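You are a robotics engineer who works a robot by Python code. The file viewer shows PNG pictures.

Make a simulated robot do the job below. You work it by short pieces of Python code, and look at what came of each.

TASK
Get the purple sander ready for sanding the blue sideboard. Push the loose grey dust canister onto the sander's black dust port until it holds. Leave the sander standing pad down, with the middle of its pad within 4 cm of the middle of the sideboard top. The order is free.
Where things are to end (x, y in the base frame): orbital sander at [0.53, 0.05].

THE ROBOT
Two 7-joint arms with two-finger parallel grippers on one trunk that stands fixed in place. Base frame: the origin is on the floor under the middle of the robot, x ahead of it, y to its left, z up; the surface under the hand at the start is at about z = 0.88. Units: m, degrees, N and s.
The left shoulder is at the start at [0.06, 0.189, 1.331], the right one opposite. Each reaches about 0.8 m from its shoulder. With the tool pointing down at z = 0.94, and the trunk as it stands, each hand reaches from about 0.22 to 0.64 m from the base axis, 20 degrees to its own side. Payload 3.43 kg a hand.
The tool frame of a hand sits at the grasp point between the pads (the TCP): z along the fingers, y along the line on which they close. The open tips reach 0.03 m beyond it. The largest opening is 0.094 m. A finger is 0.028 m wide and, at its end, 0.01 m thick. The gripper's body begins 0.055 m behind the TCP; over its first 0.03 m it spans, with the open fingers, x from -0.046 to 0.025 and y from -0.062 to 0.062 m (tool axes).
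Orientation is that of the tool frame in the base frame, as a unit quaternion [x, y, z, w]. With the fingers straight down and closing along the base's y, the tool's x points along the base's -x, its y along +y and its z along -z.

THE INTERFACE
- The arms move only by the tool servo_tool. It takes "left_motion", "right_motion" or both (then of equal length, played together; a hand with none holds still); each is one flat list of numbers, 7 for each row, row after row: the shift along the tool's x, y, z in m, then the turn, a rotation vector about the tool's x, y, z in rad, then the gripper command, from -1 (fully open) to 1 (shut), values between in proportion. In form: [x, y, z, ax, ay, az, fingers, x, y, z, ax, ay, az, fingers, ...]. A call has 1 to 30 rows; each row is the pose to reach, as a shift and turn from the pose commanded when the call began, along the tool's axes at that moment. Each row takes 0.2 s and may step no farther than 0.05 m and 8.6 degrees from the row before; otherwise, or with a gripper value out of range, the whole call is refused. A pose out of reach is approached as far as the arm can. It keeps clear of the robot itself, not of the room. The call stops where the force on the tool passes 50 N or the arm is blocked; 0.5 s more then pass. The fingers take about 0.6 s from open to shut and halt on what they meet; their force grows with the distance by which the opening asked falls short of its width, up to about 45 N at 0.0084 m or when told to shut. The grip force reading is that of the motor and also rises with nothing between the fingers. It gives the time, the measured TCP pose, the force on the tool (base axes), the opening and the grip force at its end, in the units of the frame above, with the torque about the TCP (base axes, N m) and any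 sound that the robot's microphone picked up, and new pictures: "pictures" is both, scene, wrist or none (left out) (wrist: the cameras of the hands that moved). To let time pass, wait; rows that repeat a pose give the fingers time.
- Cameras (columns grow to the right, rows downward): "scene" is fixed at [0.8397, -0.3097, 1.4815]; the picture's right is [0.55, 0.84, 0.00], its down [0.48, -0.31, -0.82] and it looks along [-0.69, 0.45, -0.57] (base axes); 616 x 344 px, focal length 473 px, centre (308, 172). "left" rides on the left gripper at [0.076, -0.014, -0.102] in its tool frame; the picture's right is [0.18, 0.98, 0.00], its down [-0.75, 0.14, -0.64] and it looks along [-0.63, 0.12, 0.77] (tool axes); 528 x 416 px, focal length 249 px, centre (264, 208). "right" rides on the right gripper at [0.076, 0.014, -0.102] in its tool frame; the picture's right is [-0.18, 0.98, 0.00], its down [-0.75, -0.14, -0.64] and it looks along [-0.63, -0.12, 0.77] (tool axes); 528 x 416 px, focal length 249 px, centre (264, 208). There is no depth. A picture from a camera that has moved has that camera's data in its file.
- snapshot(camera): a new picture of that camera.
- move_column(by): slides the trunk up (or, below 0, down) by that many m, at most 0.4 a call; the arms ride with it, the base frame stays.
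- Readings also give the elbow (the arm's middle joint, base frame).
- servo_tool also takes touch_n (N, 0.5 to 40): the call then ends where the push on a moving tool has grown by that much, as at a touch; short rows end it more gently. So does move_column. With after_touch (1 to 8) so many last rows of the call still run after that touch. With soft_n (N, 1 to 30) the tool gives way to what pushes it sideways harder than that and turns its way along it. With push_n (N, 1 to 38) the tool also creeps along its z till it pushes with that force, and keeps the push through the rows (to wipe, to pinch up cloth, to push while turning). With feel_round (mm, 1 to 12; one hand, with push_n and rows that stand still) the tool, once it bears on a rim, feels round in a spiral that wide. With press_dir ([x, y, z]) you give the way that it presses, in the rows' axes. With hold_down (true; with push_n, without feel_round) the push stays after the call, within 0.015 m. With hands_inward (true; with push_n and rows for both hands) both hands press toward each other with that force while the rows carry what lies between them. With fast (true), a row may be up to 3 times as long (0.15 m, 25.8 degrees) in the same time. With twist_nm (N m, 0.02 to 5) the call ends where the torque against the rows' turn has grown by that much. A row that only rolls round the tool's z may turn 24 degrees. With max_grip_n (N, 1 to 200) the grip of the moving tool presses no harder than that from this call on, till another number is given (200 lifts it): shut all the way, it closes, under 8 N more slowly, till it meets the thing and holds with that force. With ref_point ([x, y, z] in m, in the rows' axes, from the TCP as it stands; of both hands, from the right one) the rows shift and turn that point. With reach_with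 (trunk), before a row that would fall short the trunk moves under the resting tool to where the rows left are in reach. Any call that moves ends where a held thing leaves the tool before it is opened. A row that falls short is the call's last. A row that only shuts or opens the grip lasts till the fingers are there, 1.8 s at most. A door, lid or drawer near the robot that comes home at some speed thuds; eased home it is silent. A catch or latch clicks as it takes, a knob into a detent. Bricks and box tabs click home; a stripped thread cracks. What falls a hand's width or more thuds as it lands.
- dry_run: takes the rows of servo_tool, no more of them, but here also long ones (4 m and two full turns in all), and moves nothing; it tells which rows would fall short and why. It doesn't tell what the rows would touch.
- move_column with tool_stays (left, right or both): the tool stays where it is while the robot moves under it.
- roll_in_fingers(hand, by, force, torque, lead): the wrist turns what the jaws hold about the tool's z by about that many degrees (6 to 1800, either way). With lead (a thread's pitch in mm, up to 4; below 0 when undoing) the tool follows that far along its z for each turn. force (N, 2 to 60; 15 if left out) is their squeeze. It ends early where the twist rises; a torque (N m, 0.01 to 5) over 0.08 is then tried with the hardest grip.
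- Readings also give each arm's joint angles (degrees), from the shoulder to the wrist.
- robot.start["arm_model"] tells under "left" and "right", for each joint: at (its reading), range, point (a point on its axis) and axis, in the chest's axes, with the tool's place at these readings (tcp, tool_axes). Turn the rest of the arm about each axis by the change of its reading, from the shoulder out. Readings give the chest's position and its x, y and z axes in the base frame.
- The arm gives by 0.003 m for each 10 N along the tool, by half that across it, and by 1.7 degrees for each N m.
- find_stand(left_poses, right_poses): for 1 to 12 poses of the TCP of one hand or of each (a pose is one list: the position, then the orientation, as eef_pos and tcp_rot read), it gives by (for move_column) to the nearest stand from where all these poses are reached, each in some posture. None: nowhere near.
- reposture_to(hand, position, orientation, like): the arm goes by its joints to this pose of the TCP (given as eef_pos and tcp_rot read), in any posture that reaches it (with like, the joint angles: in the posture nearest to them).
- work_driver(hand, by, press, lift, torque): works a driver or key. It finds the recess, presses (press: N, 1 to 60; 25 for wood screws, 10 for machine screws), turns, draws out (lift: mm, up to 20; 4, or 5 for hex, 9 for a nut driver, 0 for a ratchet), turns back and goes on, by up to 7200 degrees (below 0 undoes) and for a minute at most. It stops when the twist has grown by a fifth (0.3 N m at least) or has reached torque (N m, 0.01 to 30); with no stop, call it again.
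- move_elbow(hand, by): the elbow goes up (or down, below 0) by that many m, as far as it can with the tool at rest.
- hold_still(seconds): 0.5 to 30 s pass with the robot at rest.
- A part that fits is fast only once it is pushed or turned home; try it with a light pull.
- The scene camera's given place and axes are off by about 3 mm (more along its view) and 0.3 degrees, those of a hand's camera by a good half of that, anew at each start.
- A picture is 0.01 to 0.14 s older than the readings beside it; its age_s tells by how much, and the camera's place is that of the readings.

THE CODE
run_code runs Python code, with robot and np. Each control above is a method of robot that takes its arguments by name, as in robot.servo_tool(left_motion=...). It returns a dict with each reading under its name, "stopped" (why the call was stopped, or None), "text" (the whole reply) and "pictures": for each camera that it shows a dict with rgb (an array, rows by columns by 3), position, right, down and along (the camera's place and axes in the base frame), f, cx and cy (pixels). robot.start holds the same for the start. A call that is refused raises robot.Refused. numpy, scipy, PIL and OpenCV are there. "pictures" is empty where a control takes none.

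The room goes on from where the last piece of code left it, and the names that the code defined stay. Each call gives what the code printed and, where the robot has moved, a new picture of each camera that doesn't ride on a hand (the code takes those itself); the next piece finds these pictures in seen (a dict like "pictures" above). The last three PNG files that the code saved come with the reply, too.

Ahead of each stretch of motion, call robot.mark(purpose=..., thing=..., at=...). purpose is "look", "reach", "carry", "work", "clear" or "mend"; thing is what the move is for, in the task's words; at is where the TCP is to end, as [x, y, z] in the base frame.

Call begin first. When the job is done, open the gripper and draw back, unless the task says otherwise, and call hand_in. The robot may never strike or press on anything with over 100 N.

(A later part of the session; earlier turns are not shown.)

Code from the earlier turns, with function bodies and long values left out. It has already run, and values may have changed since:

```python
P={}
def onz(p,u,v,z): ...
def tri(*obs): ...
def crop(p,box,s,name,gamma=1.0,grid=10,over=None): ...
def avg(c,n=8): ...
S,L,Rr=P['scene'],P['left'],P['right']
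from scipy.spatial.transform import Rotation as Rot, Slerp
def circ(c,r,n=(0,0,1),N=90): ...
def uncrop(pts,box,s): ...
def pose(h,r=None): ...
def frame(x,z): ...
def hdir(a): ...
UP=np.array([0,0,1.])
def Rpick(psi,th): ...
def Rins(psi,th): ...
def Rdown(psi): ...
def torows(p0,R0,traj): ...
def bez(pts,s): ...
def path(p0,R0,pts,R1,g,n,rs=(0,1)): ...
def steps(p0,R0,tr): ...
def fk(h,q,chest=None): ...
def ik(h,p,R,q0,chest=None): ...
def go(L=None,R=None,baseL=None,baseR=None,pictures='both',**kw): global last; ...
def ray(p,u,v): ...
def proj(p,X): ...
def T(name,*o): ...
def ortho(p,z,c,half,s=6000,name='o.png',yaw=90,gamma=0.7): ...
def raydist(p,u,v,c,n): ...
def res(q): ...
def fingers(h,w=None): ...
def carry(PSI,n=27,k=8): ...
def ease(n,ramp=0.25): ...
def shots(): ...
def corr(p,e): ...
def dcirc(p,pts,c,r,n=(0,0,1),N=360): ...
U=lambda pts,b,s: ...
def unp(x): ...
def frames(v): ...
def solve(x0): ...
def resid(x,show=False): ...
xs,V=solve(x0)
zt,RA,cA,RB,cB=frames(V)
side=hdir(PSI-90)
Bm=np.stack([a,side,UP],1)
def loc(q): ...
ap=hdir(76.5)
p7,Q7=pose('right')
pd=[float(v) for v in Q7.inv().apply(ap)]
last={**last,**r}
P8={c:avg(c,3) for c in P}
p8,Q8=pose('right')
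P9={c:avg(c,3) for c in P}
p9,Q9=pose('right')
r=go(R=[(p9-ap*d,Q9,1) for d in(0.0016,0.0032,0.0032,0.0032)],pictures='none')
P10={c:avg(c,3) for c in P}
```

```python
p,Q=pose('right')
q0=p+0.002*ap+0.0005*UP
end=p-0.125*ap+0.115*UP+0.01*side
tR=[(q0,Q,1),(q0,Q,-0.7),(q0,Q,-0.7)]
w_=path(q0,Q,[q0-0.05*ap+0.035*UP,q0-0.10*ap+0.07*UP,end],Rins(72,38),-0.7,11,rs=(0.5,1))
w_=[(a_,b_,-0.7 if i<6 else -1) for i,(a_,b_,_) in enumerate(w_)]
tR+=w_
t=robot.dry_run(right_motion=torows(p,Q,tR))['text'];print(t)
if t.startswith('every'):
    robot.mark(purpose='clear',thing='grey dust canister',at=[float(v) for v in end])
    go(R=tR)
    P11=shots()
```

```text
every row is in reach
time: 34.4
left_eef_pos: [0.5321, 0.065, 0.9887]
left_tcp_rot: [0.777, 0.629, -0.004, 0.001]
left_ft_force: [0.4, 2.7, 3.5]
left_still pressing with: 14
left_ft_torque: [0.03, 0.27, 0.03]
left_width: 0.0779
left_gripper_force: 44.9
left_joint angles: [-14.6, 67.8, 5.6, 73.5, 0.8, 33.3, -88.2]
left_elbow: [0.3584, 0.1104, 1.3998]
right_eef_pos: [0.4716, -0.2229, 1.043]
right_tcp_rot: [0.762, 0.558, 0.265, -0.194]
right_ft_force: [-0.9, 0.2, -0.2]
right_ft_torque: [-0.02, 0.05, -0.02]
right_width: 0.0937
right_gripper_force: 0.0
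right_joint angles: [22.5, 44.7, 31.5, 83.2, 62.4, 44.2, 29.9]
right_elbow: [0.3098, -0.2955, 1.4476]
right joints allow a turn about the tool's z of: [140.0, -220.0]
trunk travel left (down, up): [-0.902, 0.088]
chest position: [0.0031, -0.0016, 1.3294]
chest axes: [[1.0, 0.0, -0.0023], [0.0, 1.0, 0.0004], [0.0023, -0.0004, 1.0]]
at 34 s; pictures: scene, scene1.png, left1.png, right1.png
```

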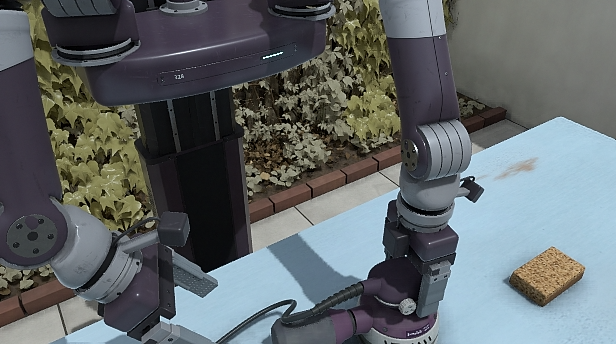

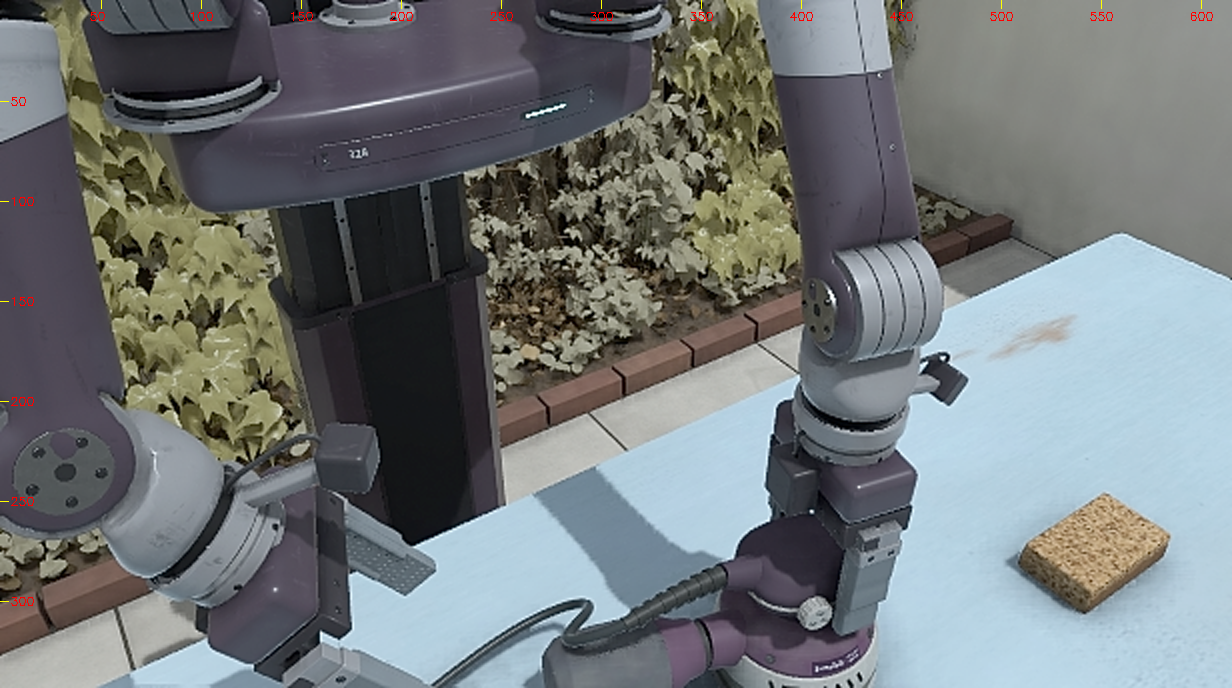

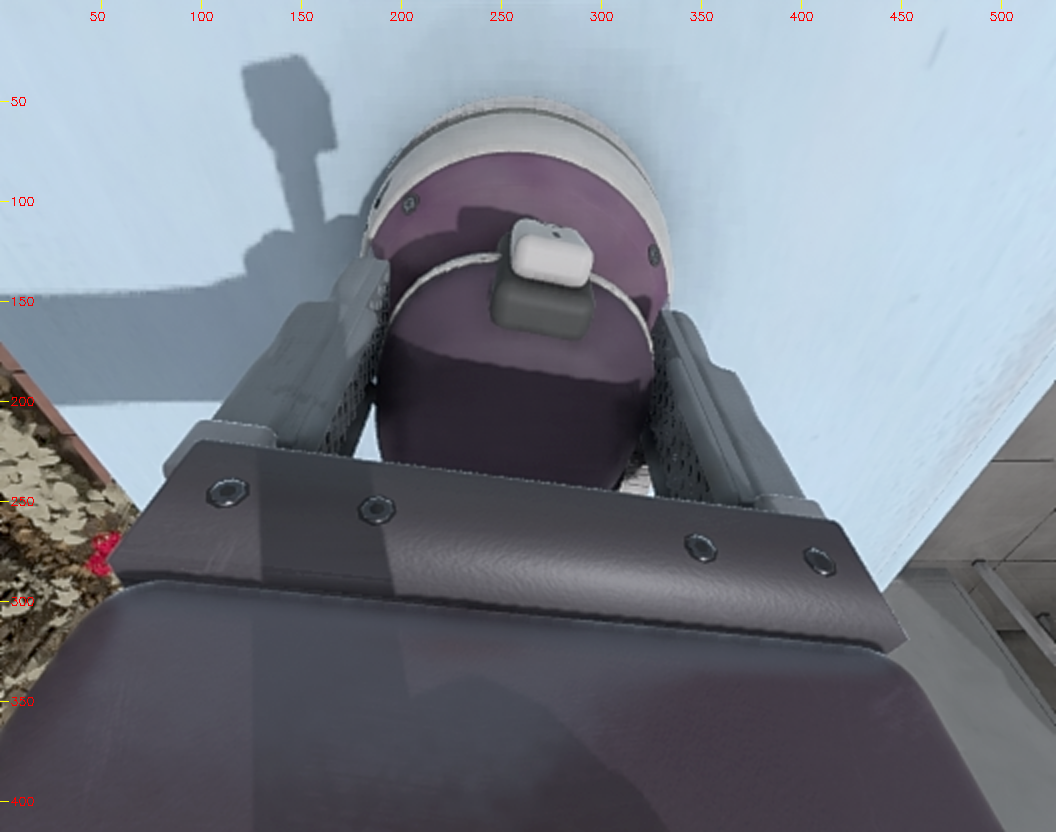

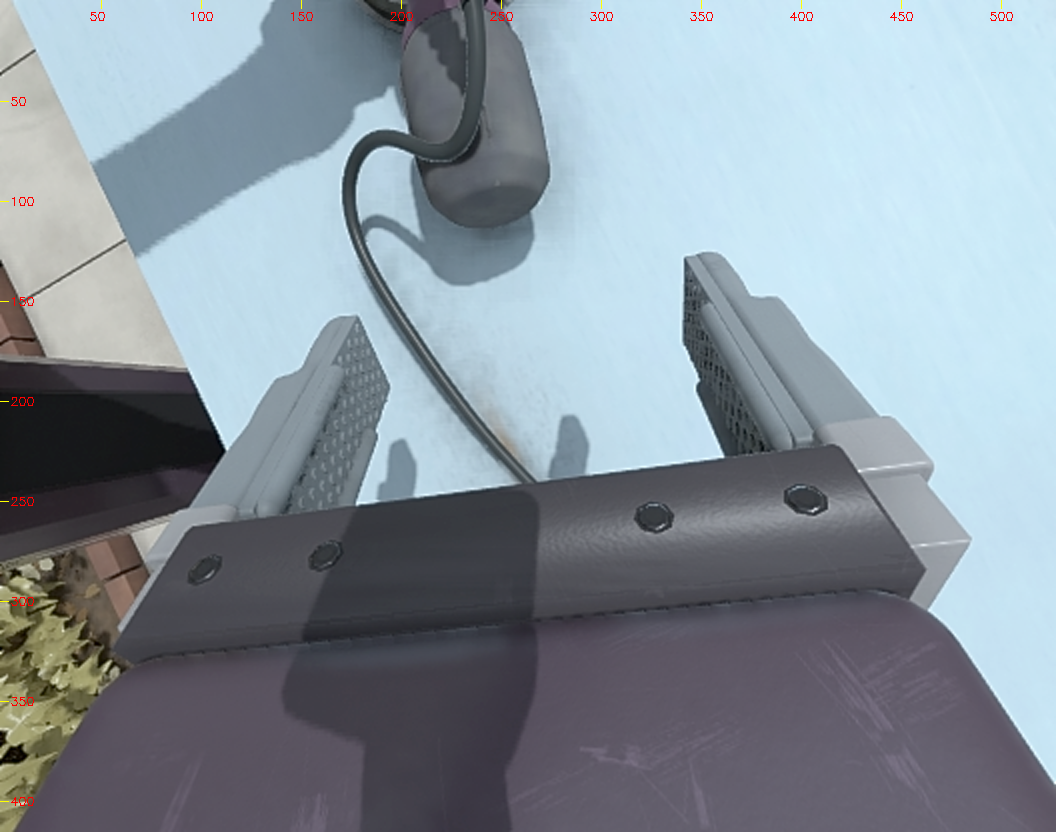

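```python
p,Q=pose('left')
end=p+[-0.04,0.05,0.15]
q0=p+0.002*UP
tL=[(p+0.001*UP,Q,-1),(q0,Q,-1),(q0,Q,-1)]+path(q0,Q,[q0+0.07*UP,q0+0.13*UP,end],Q,-1,10)
t=robot.dry_run(left_motion=torows(p,Q,tL))['text'];print(t)
if t.startswith('every'):
    robot.mark(purpose='clear',thing='purple sander',at=[float(v) for v in end])
    go(L=tL)
    P12={c:avg(c) for c in P}
    l12=corr(P12['left'],V['eL']);s12=corr(P12['scene'],V['eS'])
    ov=[(circ([0.53,0.05,zt],0.0628),(255,0,0)),(circ([0.53,0.05,zt+0.0465],0.0555),(0,255,0))]
    crop(s12,(260,240,460,344),6,'a.png',0.7,over=ov)
    crop(l12,(180,20,460,280),4,'b.png',0.7,grid=20,over=ov)
```

```text
every row is in reach
time: 37.6
left_eef_pos: [0.4912, 0.1117, 1.1345]
left_tcp_rot: [0.778, 0.629, 0.001, -0.001]
left_ft_force: [0.4, -0.7, 0.1]
left_ft_torque: [-0.01, 0.01, 0.01]
left_width: 0.0941
left_gripper_force: 0.1
left_joint angles: [-10.0, 40.0, 7.1, 95.3, 0.1, 37.5, -92.1]
left_elbow: [0.2977, 0.148, 1.5336]
right_eef_pos: [0.4719, -0.2232, 1.0431]
right_tcp_rot: [0.762, 0.558, 0.265, -0.194]
right_ft_force: [-0.5, -1.1, 0.1]
right_ft_torque: [0.02, 0.0, -0.01]
right_width: 0.0937
right_gripper_force: 0.0
right_joint angles: [22.5, 44.8, 31.4, 83.1, 62.3, 44.2, 30.1]
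right_elbow: [0.3098, -0.2955, 1.4476]
left joints allow a turn about the tool's z of: [80.0, -260.0]
trunk travel left (down, up): [-0.902, 0.088]
chest position: [0.0027, -0.0018, 1.3294]
chest axes: [[1.0, 0.0, -0.0021], [0.0, 1.0, 0.0006], [0.0021, -0.0006, 1.0]]
at 38 s; pictures: scene, a.png, b.png
```

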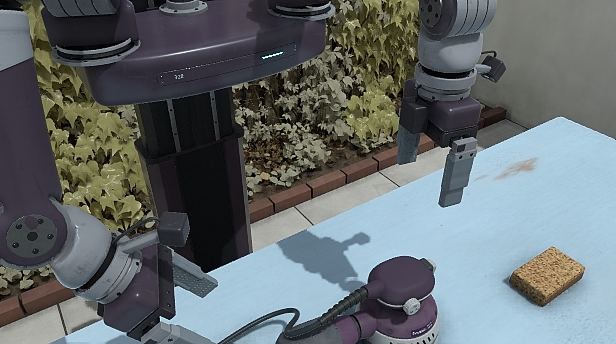

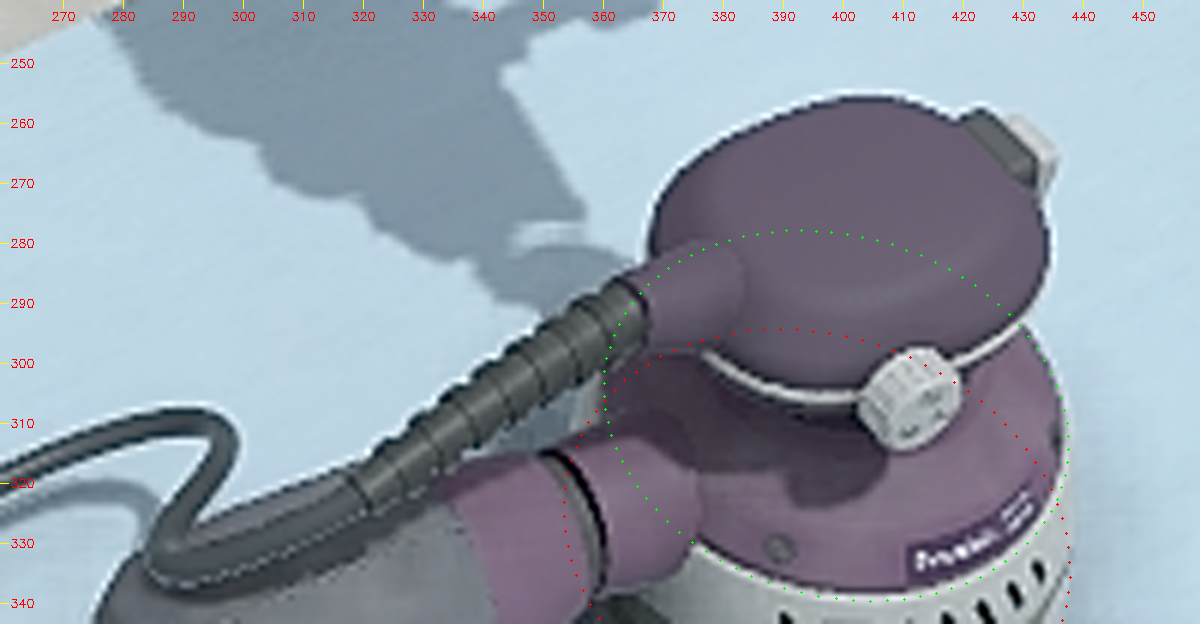

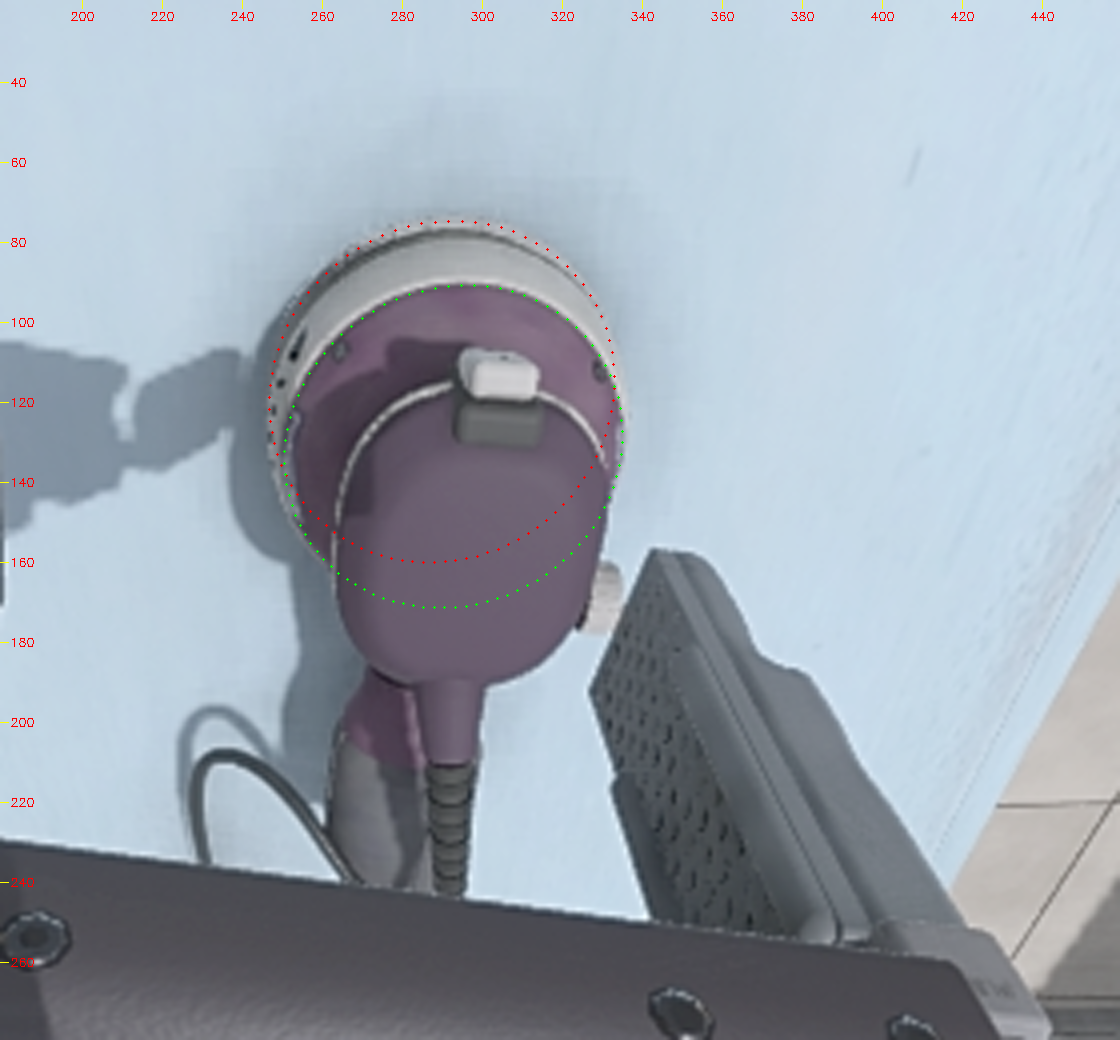

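```python
import time;time.sleep(2)
P13={c:avg(c) for c in P}
for c in P13:
    d=np.abs(P13[c]['rgb'].astype(int)-P12[c]['rgb']).max(2);print(c,(d>25).sum())
print('block change',(np.abs(P13['scene']['rgb'].astype(int)-S['rgb'])[235:315,500:595].max(2)>30).sum())
T('dial',(s12,411,306),(l12,329.5,169));print('dial height when upright',zt+V['dial'][2])
f1=onz(l12,329.3,112.3,zt+0.0537);f2=onz(l12,264.5,106.8,zt+0.0537);f3=onz(s12,389.3,330.8,zt+0.0543)
yaw=np.rad2deg(np.arctan2(*(f1-f2)[[1,0]]))+90;print('yaw',yaw,'centre',(f1+f2)/2-0.036*hdir(yaw),f3-Rot.from_euler('z',yaw,degrees=True).apply(V['scr3']))
crop(P13['right'],(140,0,360,180),5,'a.png',0.7,grid=20)
```

```text
scene 0
left 0
right 0
block change 0
dial [0.5693 0.03   0.9799] [1.3 1.3]
dial height when upright 0.97845645470381
yaw 83.70761800266608 centre [0.5292 0.0504 0.9325] [0.5293 0.0521 0.8788]
at 38 s; pictures: a.png
```

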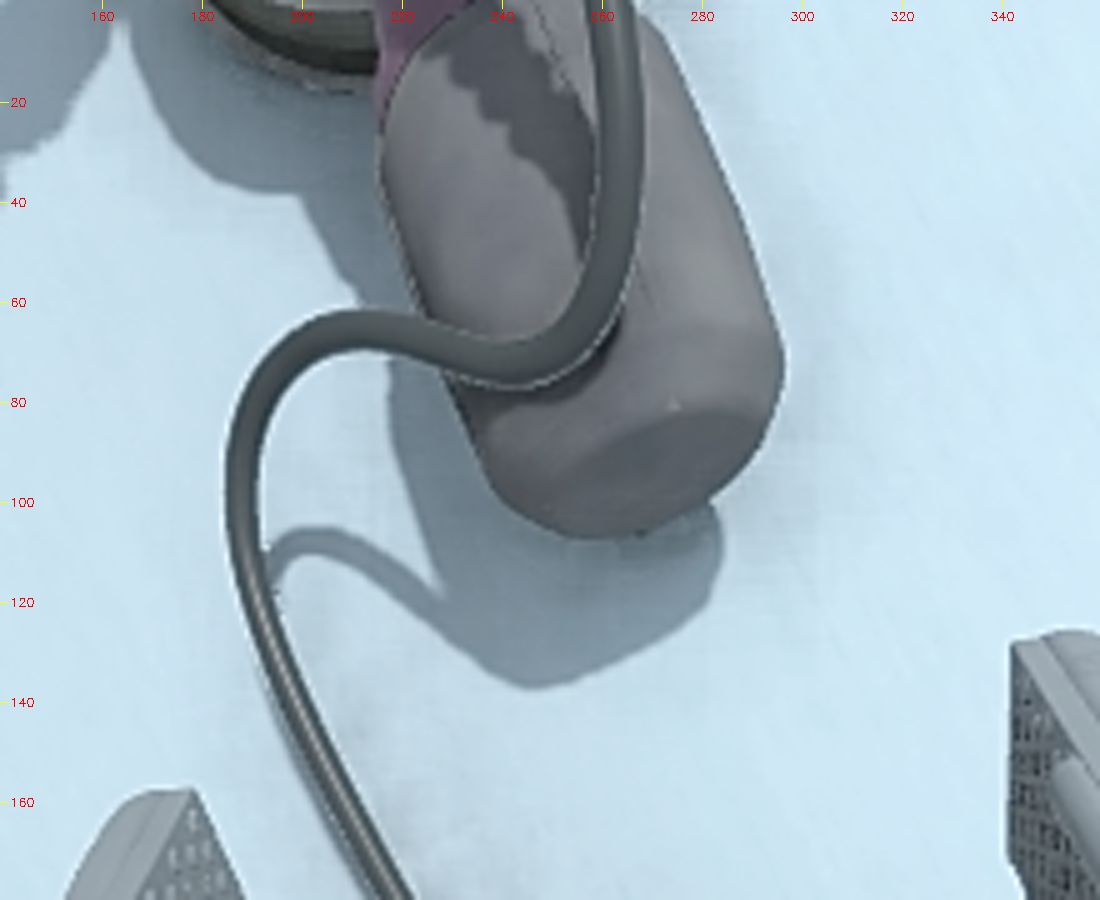

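Request:
hand_in()

```text
Handed in.
```

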